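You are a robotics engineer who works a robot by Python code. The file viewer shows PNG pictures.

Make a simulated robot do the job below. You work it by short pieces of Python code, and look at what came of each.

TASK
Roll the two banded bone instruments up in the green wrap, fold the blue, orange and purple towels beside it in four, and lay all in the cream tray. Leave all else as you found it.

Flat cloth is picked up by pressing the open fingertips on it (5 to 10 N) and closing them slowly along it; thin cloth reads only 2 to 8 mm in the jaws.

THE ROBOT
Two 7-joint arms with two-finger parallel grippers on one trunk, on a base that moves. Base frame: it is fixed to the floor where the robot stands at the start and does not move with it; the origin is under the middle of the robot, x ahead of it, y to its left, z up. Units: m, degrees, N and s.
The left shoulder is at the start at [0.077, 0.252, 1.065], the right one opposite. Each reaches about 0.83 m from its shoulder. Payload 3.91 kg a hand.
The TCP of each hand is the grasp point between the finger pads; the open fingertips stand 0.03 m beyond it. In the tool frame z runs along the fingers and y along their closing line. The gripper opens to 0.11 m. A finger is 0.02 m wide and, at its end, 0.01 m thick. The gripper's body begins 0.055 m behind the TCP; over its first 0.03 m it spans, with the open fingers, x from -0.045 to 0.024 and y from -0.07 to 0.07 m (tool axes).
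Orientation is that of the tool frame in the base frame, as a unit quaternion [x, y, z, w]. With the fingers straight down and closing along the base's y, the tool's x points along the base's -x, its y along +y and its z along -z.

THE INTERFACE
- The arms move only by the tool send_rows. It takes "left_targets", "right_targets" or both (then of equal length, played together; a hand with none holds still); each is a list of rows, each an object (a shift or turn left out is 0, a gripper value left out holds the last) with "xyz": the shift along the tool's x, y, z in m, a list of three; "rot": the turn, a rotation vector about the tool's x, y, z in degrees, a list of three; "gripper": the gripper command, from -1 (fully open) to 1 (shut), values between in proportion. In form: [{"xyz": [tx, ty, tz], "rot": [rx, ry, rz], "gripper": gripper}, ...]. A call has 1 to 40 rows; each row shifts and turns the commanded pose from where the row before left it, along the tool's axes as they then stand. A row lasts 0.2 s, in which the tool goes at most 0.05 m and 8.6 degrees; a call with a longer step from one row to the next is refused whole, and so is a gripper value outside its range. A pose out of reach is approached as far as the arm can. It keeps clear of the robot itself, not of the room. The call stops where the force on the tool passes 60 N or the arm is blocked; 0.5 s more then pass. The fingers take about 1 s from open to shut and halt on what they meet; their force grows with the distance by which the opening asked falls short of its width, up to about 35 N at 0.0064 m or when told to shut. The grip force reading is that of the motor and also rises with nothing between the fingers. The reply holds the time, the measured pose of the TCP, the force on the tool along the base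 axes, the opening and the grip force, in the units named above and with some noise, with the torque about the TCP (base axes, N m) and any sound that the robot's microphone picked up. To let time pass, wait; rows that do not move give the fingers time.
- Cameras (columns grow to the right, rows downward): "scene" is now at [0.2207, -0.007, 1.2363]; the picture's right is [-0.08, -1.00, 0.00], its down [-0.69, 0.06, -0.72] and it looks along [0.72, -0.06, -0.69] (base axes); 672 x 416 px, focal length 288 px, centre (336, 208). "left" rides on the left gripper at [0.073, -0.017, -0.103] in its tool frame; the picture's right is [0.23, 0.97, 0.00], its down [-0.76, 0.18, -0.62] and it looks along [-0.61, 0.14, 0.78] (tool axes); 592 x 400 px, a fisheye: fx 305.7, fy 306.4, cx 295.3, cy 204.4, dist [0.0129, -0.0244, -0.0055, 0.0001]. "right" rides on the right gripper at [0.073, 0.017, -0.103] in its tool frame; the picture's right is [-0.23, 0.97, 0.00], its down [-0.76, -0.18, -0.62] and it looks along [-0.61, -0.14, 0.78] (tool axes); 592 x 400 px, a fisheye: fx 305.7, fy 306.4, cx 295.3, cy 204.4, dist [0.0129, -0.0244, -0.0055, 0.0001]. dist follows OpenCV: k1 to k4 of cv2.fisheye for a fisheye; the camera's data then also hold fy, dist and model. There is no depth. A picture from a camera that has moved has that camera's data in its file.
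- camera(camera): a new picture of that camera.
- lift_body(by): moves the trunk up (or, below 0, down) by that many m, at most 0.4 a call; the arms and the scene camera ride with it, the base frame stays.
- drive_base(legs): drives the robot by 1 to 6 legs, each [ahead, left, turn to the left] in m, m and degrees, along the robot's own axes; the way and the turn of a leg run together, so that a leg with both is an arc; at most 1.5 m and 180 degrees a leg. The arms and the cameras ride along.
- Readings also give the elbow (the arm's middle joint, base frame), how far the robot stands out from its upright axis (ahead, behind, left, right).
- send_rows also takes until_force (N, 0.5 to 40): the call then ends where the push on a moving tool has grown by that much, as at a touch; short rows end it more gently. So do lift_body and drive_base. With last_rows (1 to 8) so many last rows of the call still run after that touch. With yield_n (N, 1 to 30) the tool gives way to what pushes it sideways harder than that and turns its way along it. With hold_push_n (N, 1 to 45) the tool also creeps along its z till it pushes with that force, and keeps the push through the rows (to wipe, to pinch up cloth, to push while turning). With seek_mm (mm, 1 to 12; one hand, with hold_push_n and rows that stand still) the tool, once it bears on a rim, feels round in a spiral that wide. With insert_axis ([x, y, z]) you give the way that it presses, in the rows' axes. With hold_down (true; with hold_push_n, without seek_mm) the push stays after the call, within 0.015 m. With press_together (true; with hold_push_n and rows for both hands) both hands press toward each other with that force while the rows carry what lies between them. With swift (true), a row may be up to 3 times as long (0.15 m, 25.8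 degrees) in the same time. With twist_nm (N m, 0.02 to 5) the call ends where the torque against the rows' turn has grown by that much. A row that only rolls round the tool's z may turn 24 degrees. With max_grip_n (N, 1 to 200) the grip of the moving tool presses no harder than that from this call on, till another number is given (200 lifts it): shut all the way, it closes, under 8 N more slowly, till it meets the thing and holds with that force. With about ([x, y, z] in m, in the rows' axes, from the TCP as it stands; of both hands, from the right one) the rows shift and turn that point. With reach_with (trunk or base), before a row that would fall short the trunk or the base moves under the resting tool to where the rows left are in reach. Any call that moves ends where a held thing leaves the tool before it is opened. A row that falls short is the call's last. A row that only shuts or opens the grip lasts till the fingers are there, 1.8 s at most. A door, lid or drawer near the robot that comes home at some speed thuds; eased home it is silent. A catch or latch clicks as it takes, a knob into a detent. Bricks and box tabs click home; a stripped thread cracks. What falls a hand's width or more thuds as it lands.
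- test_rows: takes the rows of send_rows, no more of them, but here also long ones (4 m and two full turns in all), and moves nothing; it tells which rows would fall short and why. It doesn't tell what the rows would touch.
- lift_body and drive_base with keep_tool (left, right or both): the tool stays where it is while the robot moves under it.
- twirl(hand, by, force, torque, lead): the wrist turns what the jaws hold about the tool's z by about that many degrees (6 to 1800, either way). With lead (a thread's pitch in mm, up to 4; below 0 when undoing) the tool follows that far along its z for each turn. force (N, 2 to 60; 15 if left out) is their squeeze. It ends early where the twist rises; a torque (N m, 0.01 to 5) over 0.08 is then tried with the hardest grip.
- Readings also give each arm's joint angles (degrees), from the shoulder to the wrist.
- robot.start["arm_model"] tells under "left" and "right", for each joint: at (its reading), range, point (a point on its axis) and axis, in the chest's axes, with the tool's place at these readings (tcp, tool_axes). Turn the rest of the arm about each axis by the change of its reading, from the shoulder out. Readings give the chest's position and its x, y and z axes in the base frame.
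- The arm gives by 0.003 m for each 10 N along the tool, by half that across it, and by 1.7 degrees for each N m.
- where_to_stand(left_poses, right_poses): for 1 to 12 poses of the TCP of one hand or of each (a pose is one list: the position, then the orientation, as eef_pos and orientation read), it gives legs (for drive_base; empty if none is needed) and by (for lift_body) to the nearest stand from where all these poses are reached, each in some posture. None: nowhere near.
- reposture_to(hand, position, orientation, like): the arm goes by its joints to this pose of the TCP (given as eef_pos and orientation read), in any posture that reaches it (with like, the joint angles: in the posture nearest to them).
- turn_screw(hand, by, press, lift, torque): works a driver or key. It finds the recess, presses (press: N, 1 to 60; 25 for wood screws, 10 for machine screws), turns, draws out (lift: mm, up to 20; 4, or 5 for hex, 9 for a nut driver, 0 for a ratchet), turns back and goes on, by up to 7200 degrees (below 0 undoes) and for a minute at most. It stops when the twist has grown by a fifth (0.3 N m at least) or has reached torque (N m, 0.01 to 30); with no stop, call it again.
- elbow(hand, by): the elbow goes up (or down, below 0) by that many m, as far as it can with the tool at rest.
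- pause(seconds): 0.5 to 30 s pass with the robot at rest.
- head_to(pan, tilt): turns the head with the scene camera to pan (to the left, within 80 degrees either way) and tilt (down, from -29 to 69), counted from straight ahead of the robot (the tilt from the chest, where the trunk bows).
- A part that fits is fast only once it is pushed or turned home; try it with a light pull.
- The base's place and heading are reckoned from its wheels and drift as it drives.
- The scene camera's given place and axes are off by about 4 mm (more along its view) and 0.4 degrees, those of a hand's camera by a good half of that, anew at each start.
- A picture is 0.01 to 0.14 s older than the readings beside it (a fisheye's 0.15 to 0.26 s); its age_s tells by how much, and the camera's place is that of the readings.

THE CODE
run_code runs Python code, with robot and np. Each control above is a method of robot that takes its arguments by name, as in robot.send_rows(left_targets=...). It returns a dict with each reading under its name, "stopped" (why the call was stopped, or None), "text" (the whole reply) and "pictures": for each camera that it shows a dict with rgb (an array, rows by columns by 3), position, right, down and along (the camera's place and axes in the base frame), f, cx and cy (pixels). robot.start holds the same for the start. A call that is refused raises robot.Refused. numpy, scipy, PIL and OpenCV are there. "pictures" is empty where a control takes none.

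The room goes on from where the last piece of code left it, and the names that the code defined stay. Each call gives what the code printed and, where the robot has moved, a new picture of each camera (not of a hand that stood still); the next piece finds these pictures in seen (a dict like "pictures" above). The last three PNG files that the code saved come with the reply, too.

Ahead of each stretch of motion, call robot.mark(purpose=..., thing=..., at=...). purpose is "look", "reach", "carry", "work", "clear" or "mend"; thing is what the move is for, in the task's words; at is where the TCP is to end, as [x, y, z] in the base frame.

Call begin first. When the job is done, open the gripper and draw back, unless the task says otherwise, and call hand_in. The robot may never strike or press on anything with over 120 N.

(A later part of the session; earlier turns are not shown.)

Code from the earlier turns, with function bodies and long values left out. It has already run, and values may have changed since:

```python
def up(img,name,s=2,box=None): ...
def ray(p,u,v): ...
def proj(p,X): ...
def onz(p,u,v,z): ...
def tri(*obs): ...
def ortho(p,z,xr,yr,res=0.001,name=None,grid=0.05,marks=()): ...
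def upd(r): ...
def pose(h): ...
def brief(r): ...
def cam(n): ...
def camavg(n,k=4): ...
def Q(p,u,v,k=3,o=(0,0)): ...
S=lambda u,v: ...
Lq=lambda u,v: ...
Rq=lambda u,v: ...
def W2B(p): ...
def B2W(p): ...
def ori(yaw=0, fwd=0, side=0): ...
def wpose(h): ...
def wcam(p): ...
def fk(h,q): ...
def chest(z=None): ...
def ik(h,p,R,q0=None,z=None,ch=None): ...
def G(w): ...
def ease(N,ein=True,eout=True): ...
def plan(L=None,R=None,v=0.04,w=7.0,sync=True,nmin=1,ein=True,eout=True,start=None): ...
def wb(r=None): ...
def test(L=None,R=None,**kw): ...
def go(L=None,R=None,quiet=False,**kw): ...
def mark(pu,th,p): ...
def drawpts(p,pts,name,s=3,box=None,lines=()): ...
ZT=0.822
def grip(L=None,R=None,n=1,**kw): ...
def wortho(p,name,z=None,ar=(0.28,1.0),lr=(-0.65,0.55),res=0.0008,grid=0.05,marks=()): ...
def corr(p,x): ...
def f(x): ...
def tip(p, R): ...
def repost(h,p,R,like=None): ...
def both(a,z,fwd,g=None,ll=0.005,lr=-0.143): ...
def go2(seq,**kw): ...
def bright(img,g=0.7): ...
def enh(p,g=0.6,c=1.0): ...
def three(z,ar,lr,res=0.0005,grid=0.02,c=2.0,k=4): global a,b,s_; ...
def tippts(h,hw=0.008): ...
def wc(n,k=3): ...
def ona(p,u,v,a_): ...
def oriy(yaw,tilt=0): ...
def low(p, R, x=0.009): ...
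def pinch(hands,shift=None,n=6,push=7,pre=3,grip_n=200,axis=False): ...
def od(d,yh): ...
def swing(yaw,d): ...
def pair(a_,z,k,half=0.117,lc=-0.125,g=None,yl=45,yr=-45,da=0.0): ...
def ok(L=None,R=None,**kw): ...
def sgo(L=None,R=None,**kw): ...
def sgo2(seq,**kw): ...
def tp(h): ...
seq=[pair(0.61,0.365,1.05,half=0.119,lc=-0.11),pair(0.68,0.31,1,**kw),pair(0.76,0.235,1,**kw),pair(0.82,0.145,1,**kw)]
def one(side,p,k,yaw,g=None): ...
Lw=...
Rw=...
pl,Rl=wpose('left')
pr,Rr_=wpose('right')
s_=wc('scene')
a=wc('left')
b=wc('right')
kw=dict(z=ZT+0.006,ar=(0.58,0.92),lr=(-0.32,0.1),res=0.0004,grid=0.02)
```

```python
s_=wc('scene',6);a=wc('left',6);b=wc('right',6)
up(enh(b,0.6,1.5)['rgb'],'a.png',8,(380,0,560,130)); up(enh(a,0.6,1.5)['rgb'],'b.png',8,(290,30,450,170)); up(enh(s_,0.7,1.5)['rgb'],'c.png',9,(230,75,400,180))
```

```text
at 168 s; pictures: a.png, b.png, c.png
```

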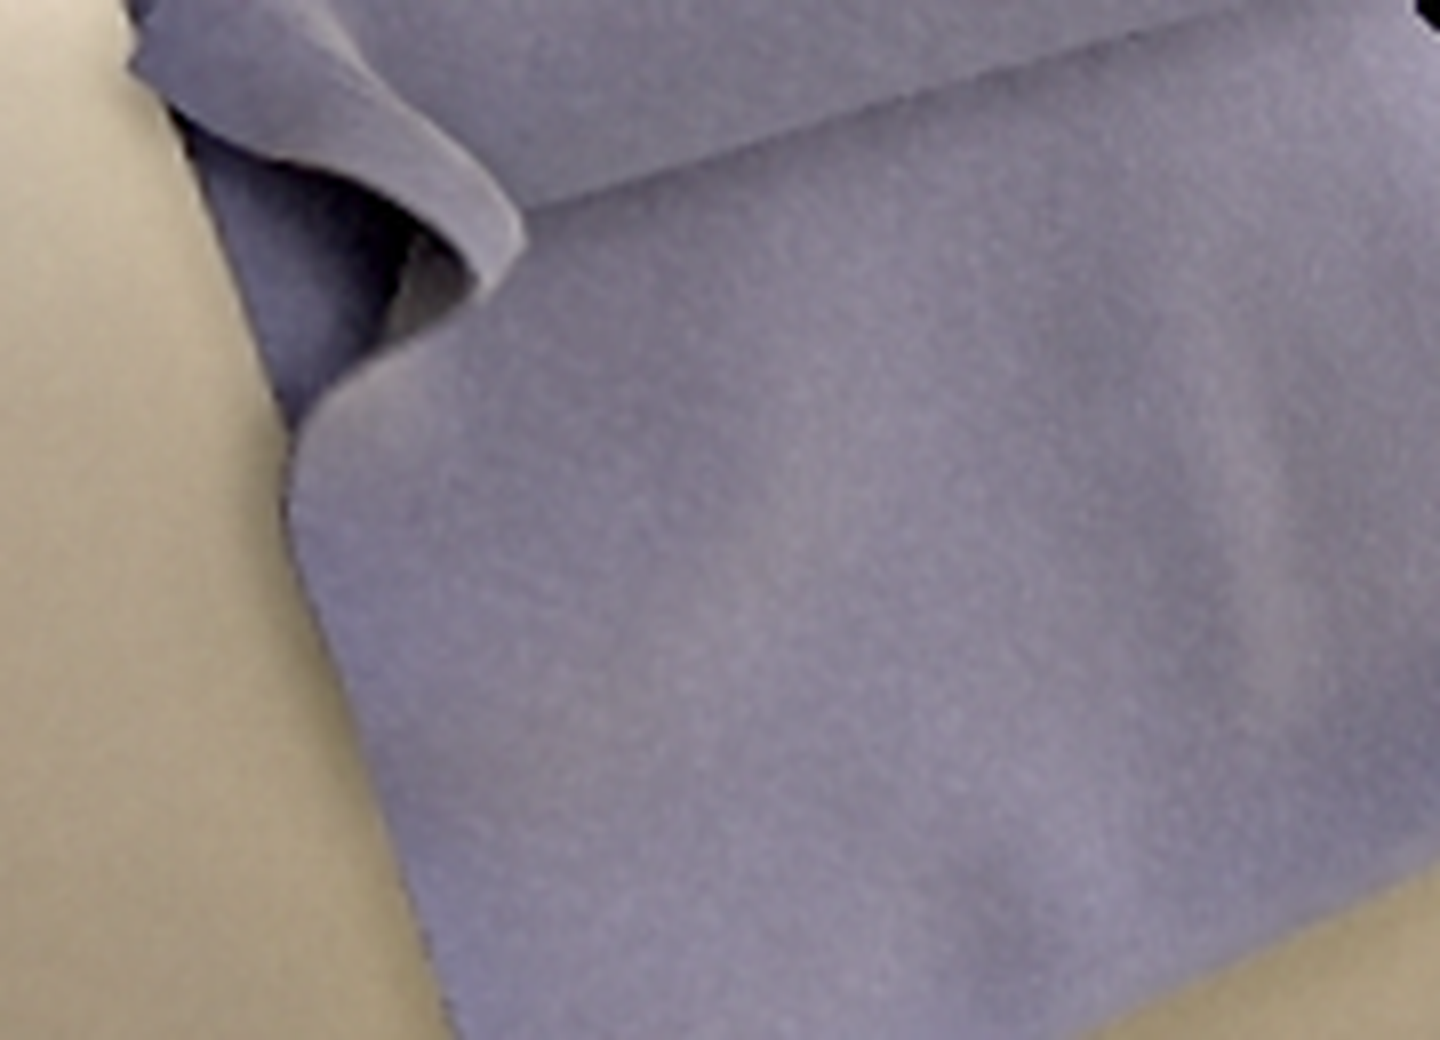

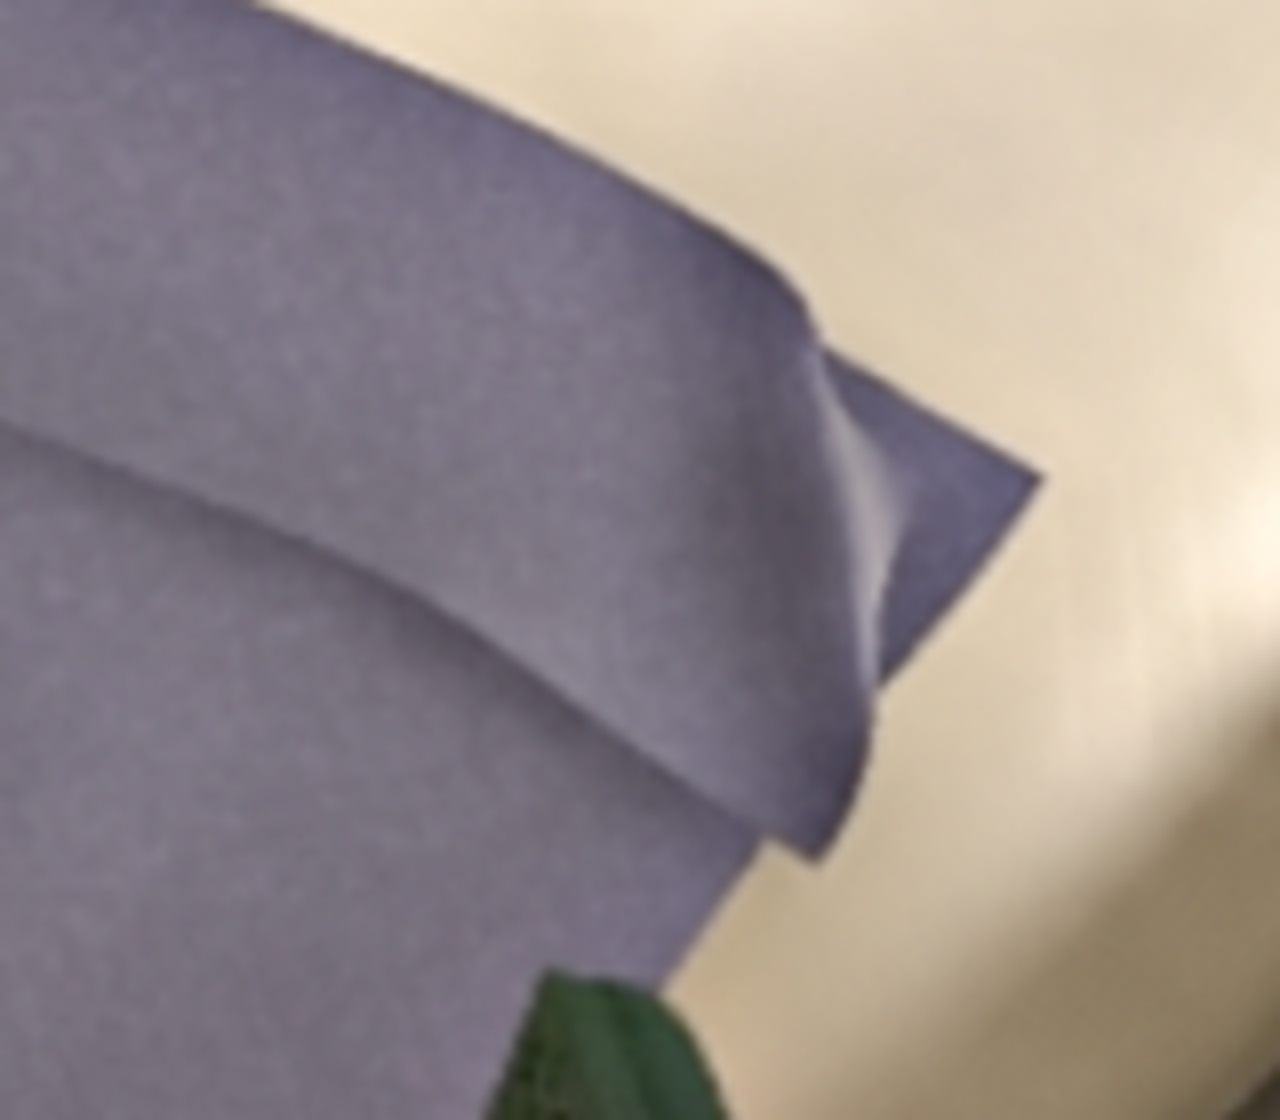

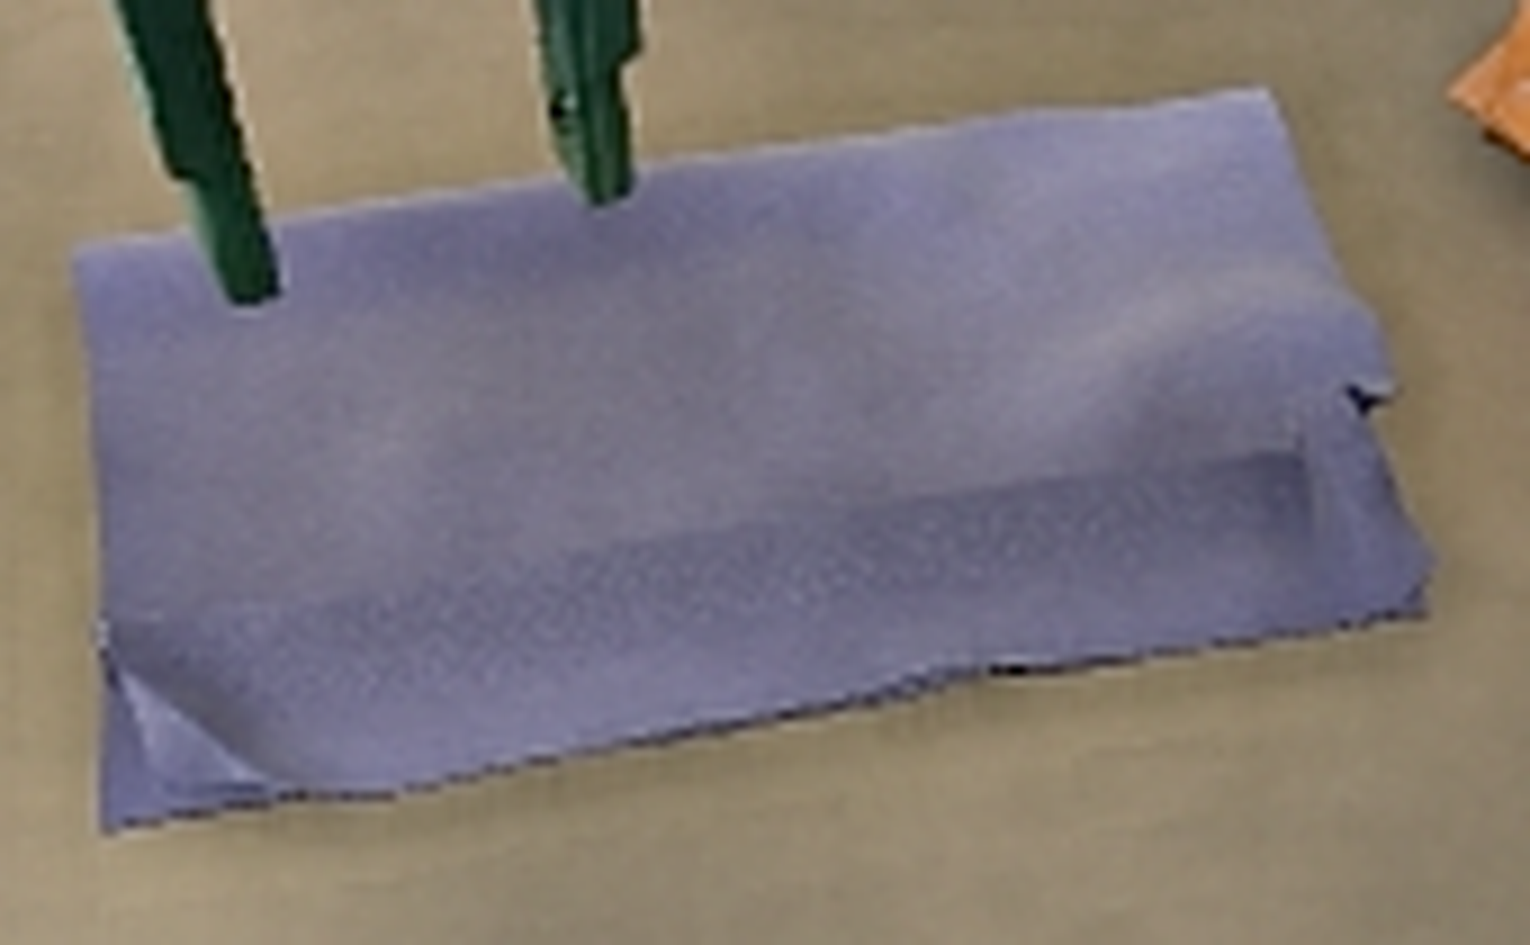

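```python
R_=ori(8); c=np.array([0.727,-0.118,ZT])
mark('reach','middle of the purple towel',tip(c,R_))
sgo(L=[(tip(c+[-0.003,0.008,0.04],R_),R_,0.065),(tip(c+[0,0,0.011],R_),R_,0.065)],v=0.025)
mark('work','pinch the middle of the purple towel',tip(c,R_))
pinch(['left'],n=12,push=9,pre=4)
s_=wc('scene');a=wc('left');b=wc('right')
up(enh(a,0.6,1.3)['rgb'],'b.png',2.5,(0,0,592,280)); up(enh(s_,0.7,1.5)['rgb'],'c.png',8,(230,75,400,180))
```

```text
t=170.1 stop=None
 left: p=[0.7272, -0.1181, 0.8622] z=[-0.0, 0.0, -1.0] y=[-0.14, 0.99, 0.0] F=[0.2, 0.2, -0.4] open=0.0646 ff=0.1 q=[113, -4, -79, 41, 76, -92, 53]
 right: p=[0.7198, -0.3694, 0.991] z=[0.0, -0.0, -1.0] y=[0.17, 0.98, -0.0] F=[-0.4, -0.1, 0.0] open=0.049 ff=0.3 q=[123, 30, -77, 66, 86, -104, 45]
 left joints allow a turn about the tool's z of: [220.0, -120.0]
t=176.3 stop=None
 left: p=[0.7272, -0.119, 0.8545] z=[0.01, -0.0, -1.0] y=[-0.14, 0.99, -0.0] F=[0.1, -0.7, 9.3] open=0.0029 ff=34.7 q=[112, -4, -78, 42, 75, -91, 53]
 right: p=[0.7193, -0.3696, 0.9914] z=[0.0, -0.0, -1.0] y=[0.17, 0.98, -0.0] F=[-0.2, -0.2, -0.4] open=0.049 ff=0.0 q=[123, 30, -77, 66, 86, -104, 45]
 left joints allow a turn about the tool's z of: [220.0, -120.0]
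at 176 s; pictures: scene, left, b.png, c.png
```

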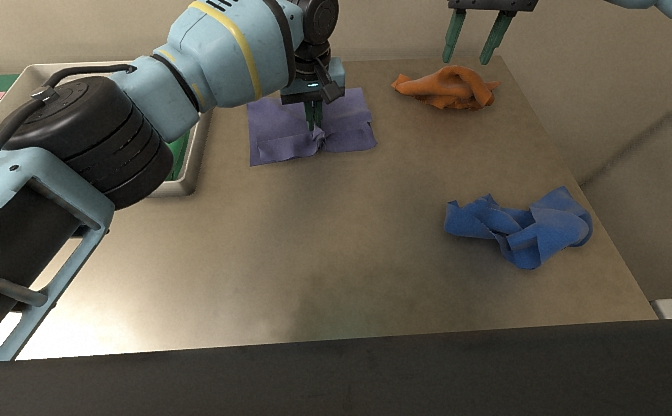

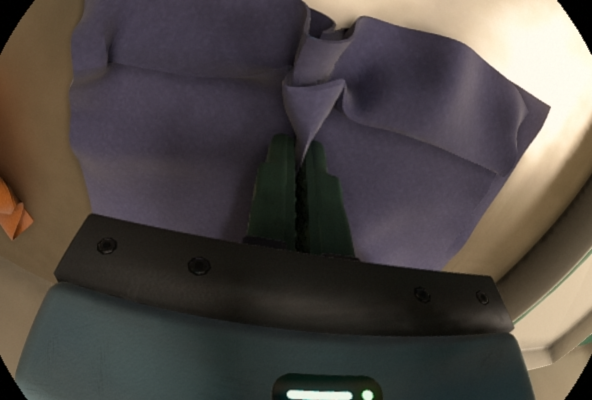

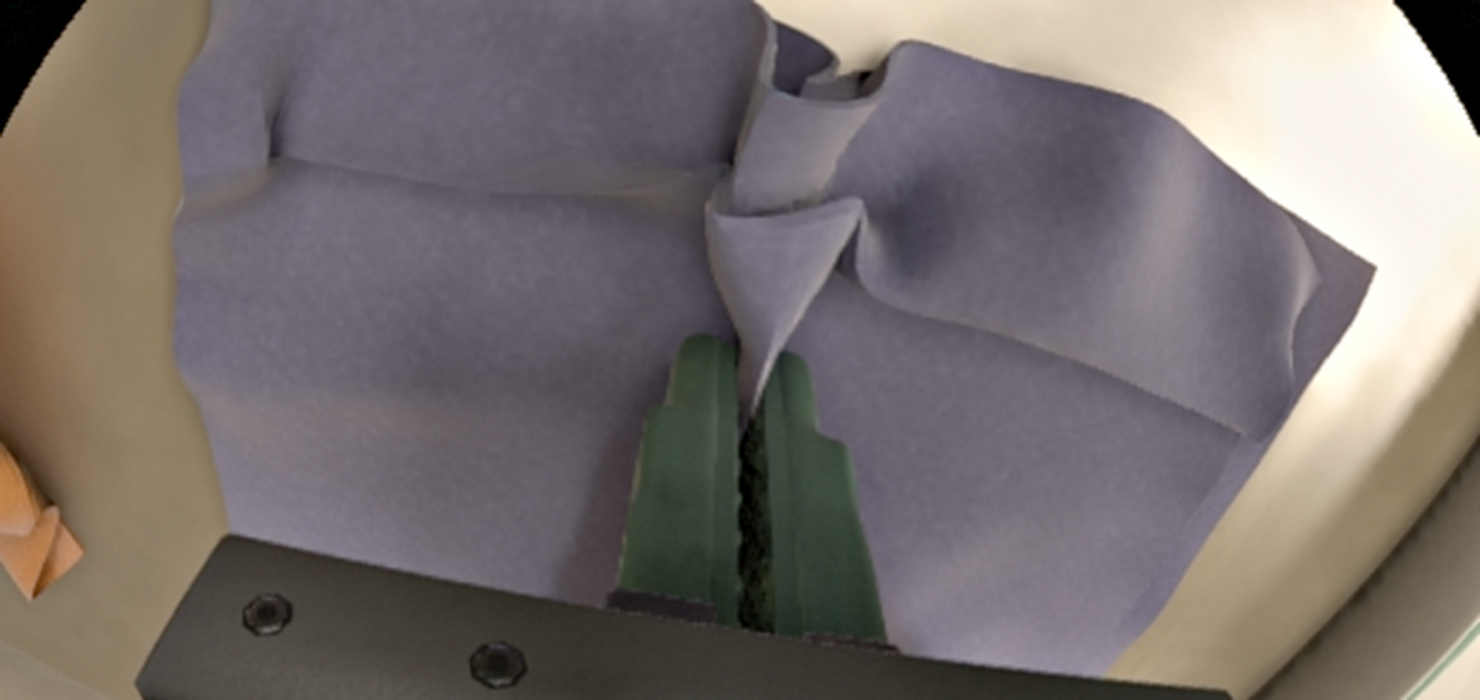

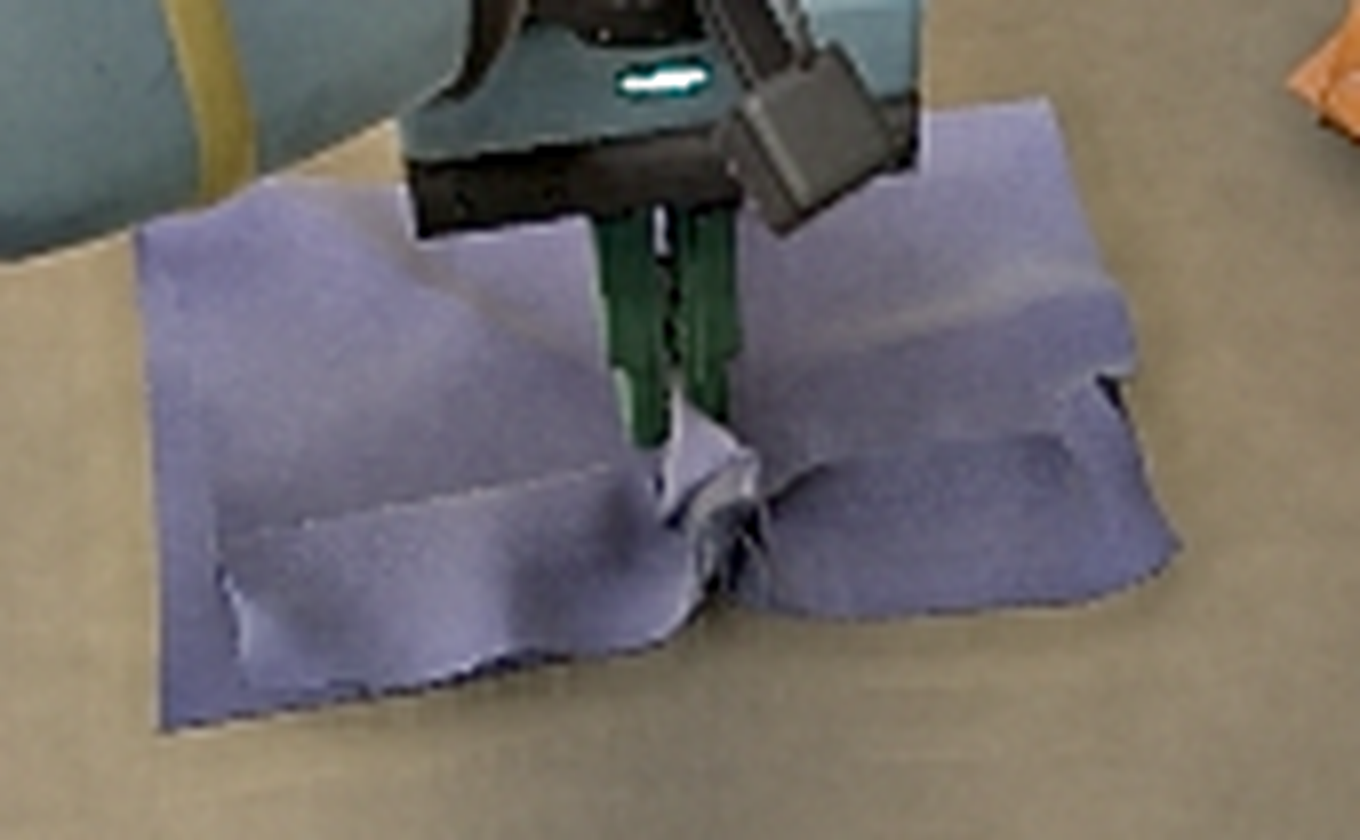

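```python
mark('work','fold the purple towel in four',tip(c+[0,0,0.07],R_))
go(L=[(tip(c+[-0.005,0.003,0.07],R_),R_)],v=0.015)
s_=wc('scene');a=wc('left');b=wc('right')
up(enh(a,0.6,1.3)['rgb'],'b.png',2.5,(0,0,592,280)); up(enh(s_,0.7,1.5)['rgb'],'c.png',8,(230,55,400,180))
```

```text
t=178.1 stop=None
 left: p=[0.722, -0.1145, 0.9176] z=[-0.0, 0.0, -1.0] y=[-0.14, 0.99, 0.0] F=[0.4, 0.0, -0.3] open=0.0029 ff=35.1 q=[116, -2, -75, 46, 76, -98, 55]
 right: p=[0.7201, -0.3697, 0.9911] z=[0.0, -0.0, -1.0] y=[0.17, 0.98, -0.0] F=[0.0, -0.3, 0.0] open=0.049 ff=0.1 q=[123, 30, -77, 66, 86, -104, 45]
 left joints allow a turn about the tool's z of: [220.0, -120.0]
at 178 s; pictures: scene, left, b.png, c.png
```

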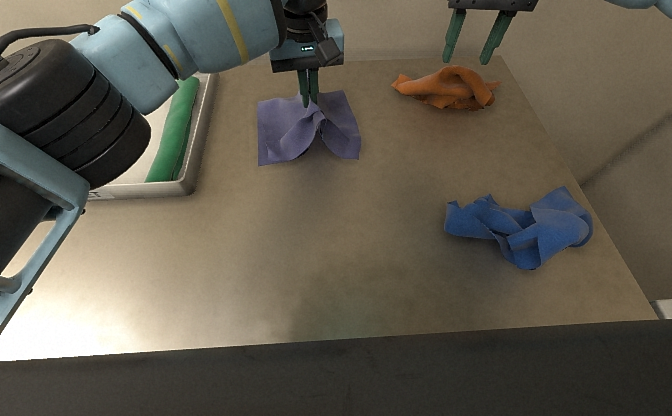

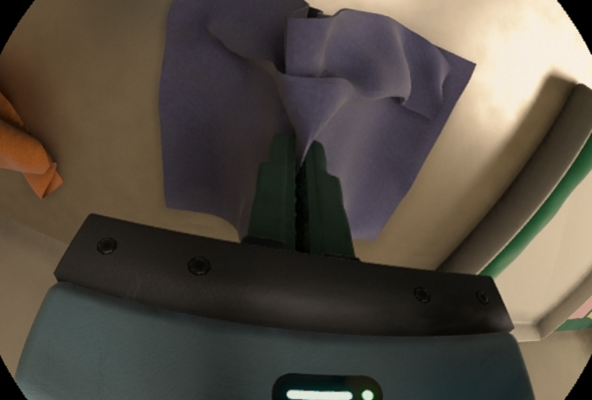

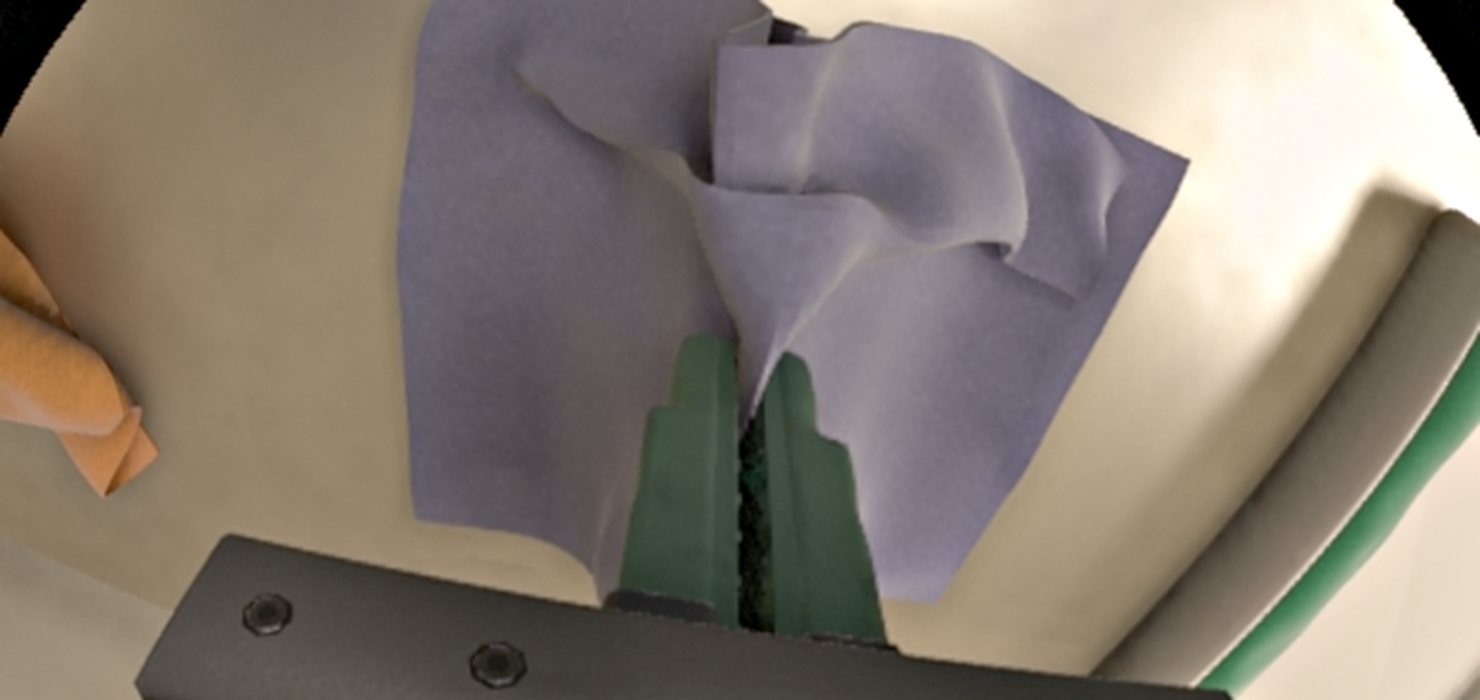

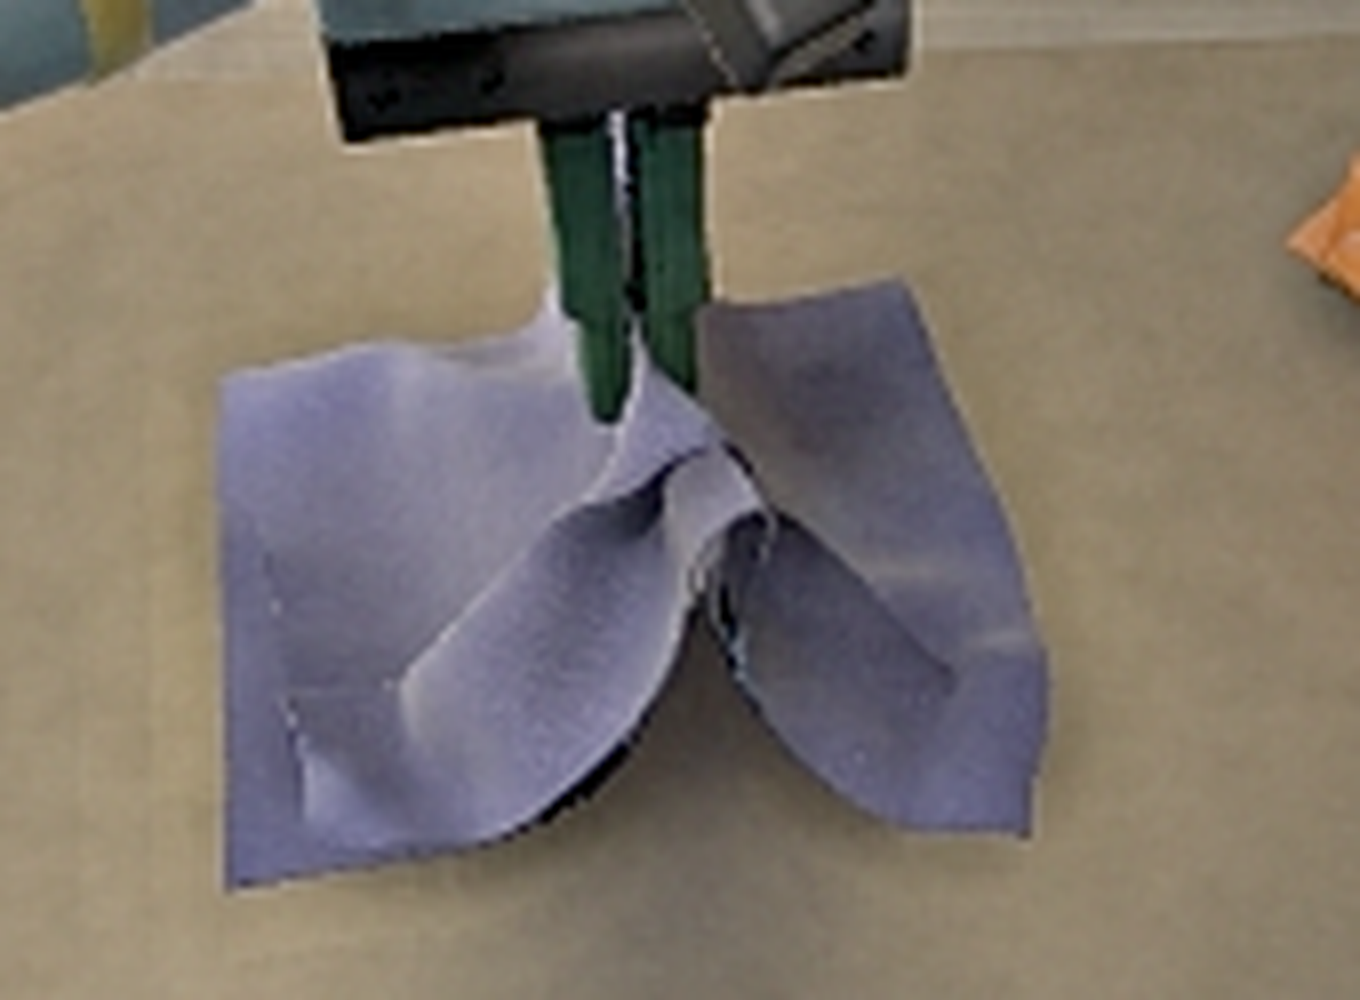

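```python
Lw=[(tip([0.715,-0.108,ZT+0.17],ori(5,5)),ori(5,5)),(tip([0.73,0.0,ZT+0.225],ori(-30,15)),ori(-30,15)),(tip([0.79,0.2,ZT+0.225],ori(-80,30)),ori(-80,30))]
mark('carry','purple towel to the cream tray',Lw[-1][0])
sgo(L=Lw,v=0.022,w=5)
s_=wc('scene',1);a=wc('left',1)
up(enh(a,0.6,1.3)['rgb'],'b.png',2.5,(0,0,592,280)); up(enh(s_,0.7,1.5)['rgb'],'c.png',5,(0,0,280,210))
```

```text
t=183.7 stop=None
 left: p=[0.7741, 0.2002, 1.0745] z=[0.5, 0.01, -0.87] y=[0.85, 0.18, 0.49] F=[-0.5, 0.2, 0.0] open=0.0029 ff=35.1 q=[128, 43, -74, 76, 73, -86, -48]
 right: p=[0.72, -0.3698, 0.9907] z=[0.0, -0.0, -1.0] y=[0.17, 0.98, -0.0] F=[-0.5, 0.0, 0.0] open=0.049 ff=0.0 q=[124, 30, -77, 66, 86, -104, 45]
 left joints allow a turn about the tool's z of: [120.0, -250.0]
at 185 s; pictures: scene, left, b.png, c.png
```

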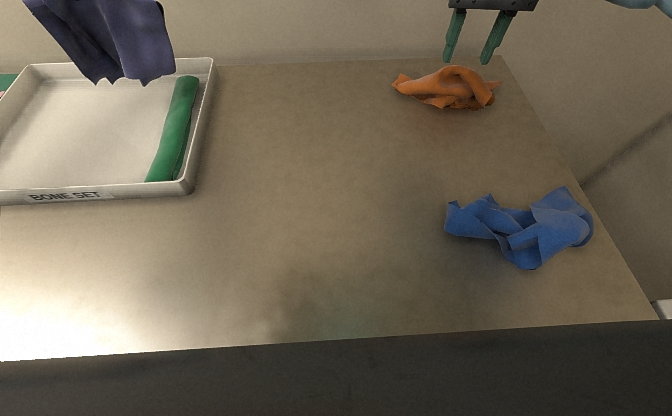

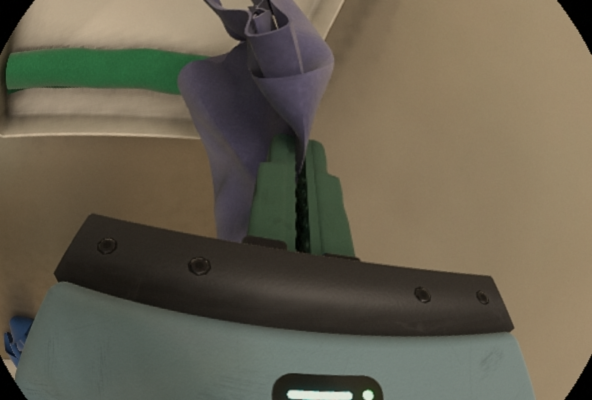

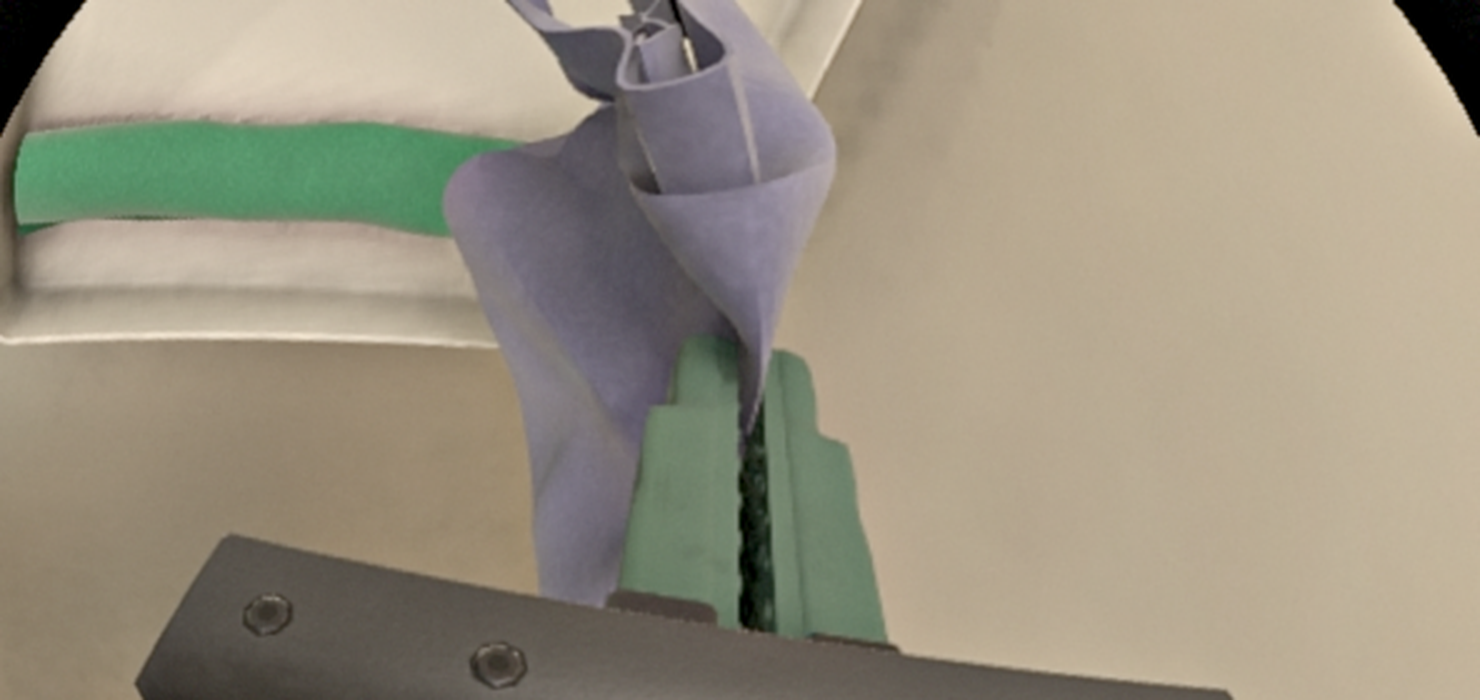

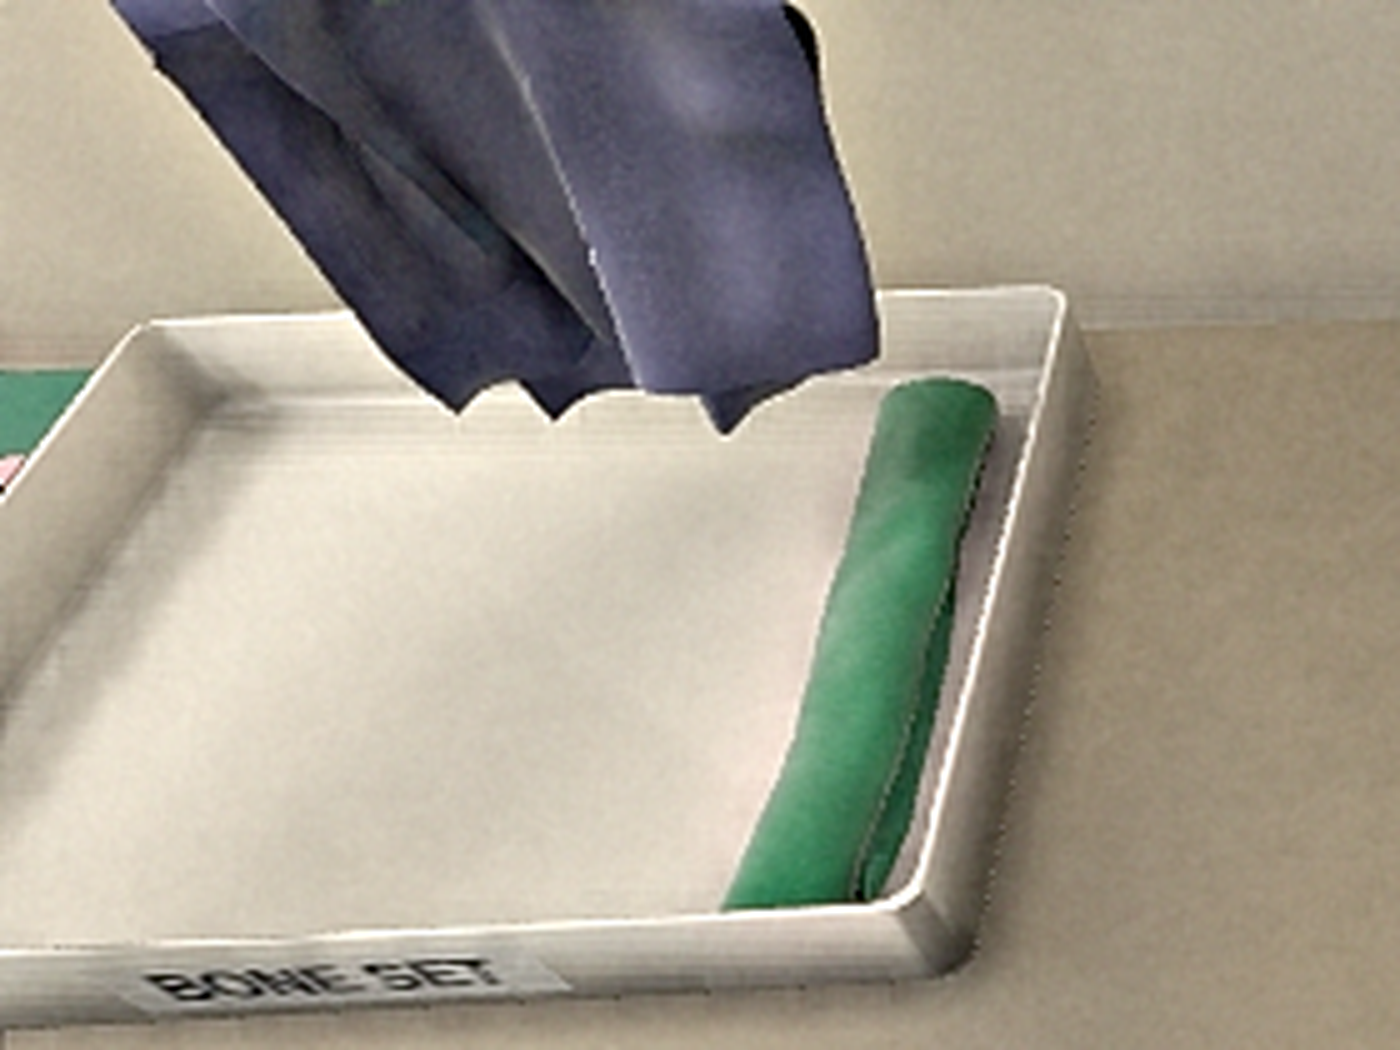

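```python
print(tp('left').round(3))
for u,v in[(457,412),(555,420),(640,388),(725,433),(878,355),(790,5),(157,65)]:
    print((u,v),ona(s_,u/5,v/5,0.79).round(3),ona(s_,u/5,v/5,0.75).round(3))
print(tri((s_,640/5,388/5),(a,455/2.5,190/2.5)))
```

```text
[0.789 0.2   1.049]
(457, 412) [0.79  0.287 0.898] [0.75  0.253 0.925]
(555, 420) [0.79  0.254 0.893] [0.75  0.224 0.921]
(640, 388) [0.79  0.216 0.905] [0.75  0.189 0.932]
(725, 433) [0.79  0.196 0.884] [0.75  0.17  0.913]
(878, 355) [0.79  0.125 0.914] [0.75  0.105 0.941]
(790, 5) [0.79  0.098 1.028] [0.75  0.08  1.046]
(157, 65) [0.79  0.291 1.017] [0.75  0.257 1.035]
(array([0.7552, 0.1899, 0.93  ]), [0.002, 0.002])
at 185 s; pictures: none, as the robot has not moved
```

```python
def W(p,R_,g=None): return (tip([p[0],p[1],ZT+p[2]],R_),R_,g)
Lw=[W((0.85,0.275,0.215),ori(-90,42)),W((0.868,0.29,0.165),ori(-90,42)),W((0.84,0.29,0.115),ori(-90,40)),W((0.79,0.29,0.06),ori(-90,38)),W((0.735,0.29,0.024),ori(-90,36))]
mark('carry','purple towel into the cream tray',Lw[-1][0])
sgo(L=Lw,v=0.018,w=5)
s_=wc('scene');a=wc('left')
up(enh(a,0.6,1.3)['rgb'],'b.png',2.5,(0,0,592,280)); up(enh(s_,0.7,1.5)['rgb'],'c.png',5,(0,0,280,210))
```

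```text
t=189.5 stop=None
 left: p=[0.7169, 0.2893, 0.8695] z=[0.59, 0.0, -0.81] y=[0.81, 0.0, 0.59] F=[-0.1, 0.2, 0.2] open=0.0029 ff=35.5 q=[104, 65, -78, 96, 61, -57, -52]
 right: p=[0.72, -0.3698, 0.9906] z=[0.0, -0.0, -1.0] y=[0.17, 0.98, -0.0] F=[-0.6, 0.0, 0.2] open=0.049 ff=0.0 q=[123, 30, -77, 66, 86, -104, 45]
 left joints allow a turn about the tool's z of: [120.0, -230.0]
at 190 s; pictures: scene, left, b.png, c.png
```

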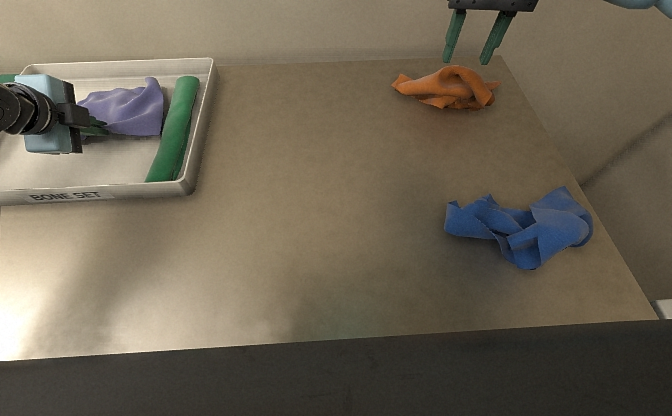

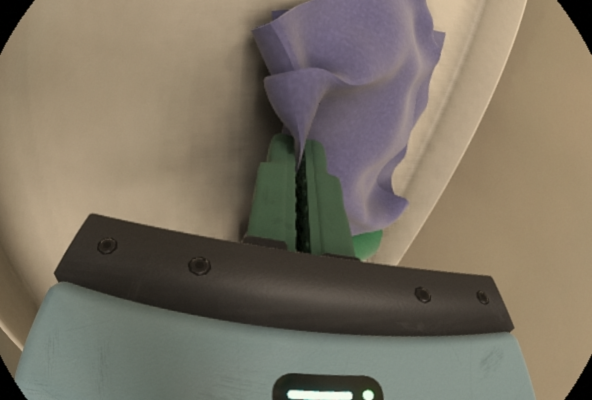

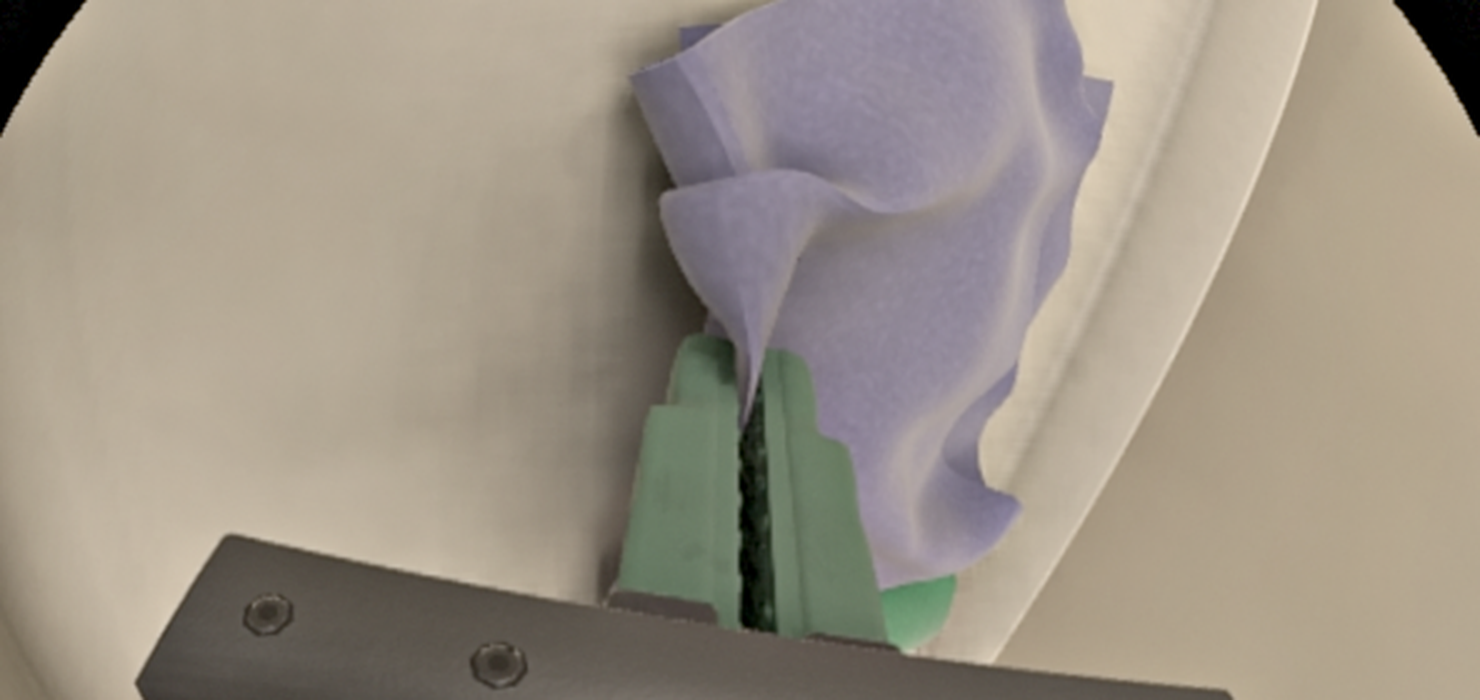

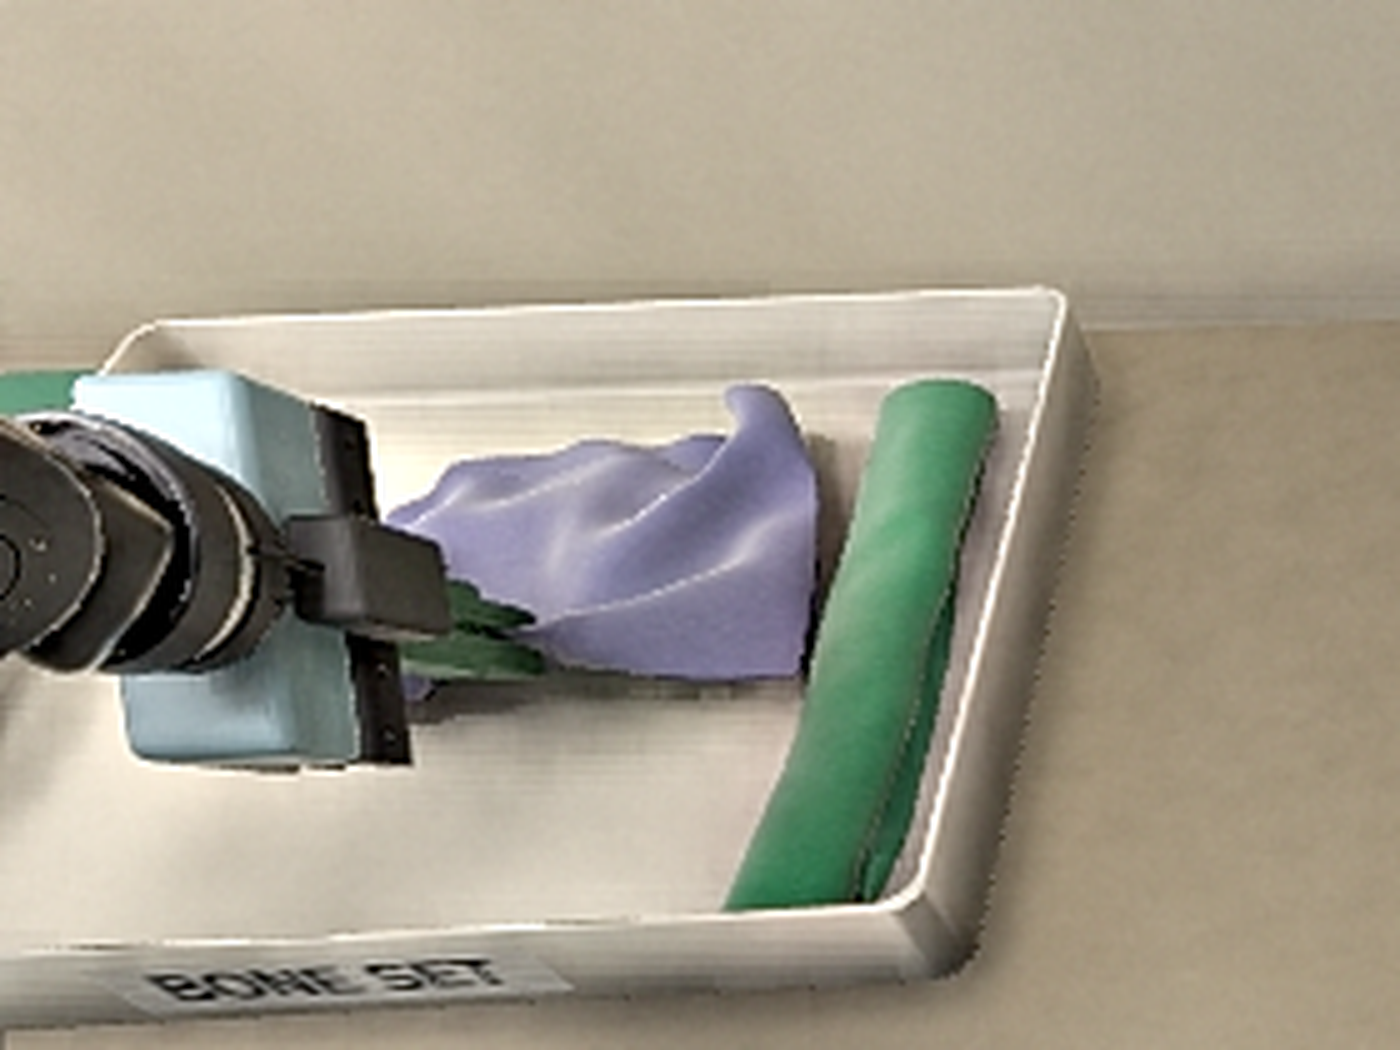

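```python
Lw=[W((0.70,0.292,0.021),ori(-90,33)),W((0.68,0.294,0.02),ori(-90,30))]
mark('work','straighten the purple towel',Lw[-1][0])
sgo(L=Lw,v=0.012,w=5,until_force=5)
s_=wc('scene');a=wc('left')
up(enh(a,0.6,1.3)['rgb'],'b.png',2.5,(0,0,592,280)); up(enh(s_,0.7,1.5)['rgb'],'c.png',6,(0,40,230,210))
```

```text
t=192.2 stop=None
 left: p=[0.6655, 0.294, 0.8689] z=[0.5, -0.0, -0.87] y=[0.87, 0.0, 0.5] F=[-0.4, 0.4, 0.0] open=0.0029 ff=34.8 q=[103, 71, -78, 104, 66, -62, -52]
 right: p=[0.72, -0.3698, 0.9906] z=[0.0, -0.0, -1.0] y=[0.17, 0.98, -0.0] F=[-0.3, 0.0, 0.0] open=0.049 ff=0.1 q=[123, 30, -77, 66, 86, -104, 45]
 left joints allow a turn about the tool's z of: [120.0, -230.0]
at 192 s; pictures: scene, left, b.png, c.png
```

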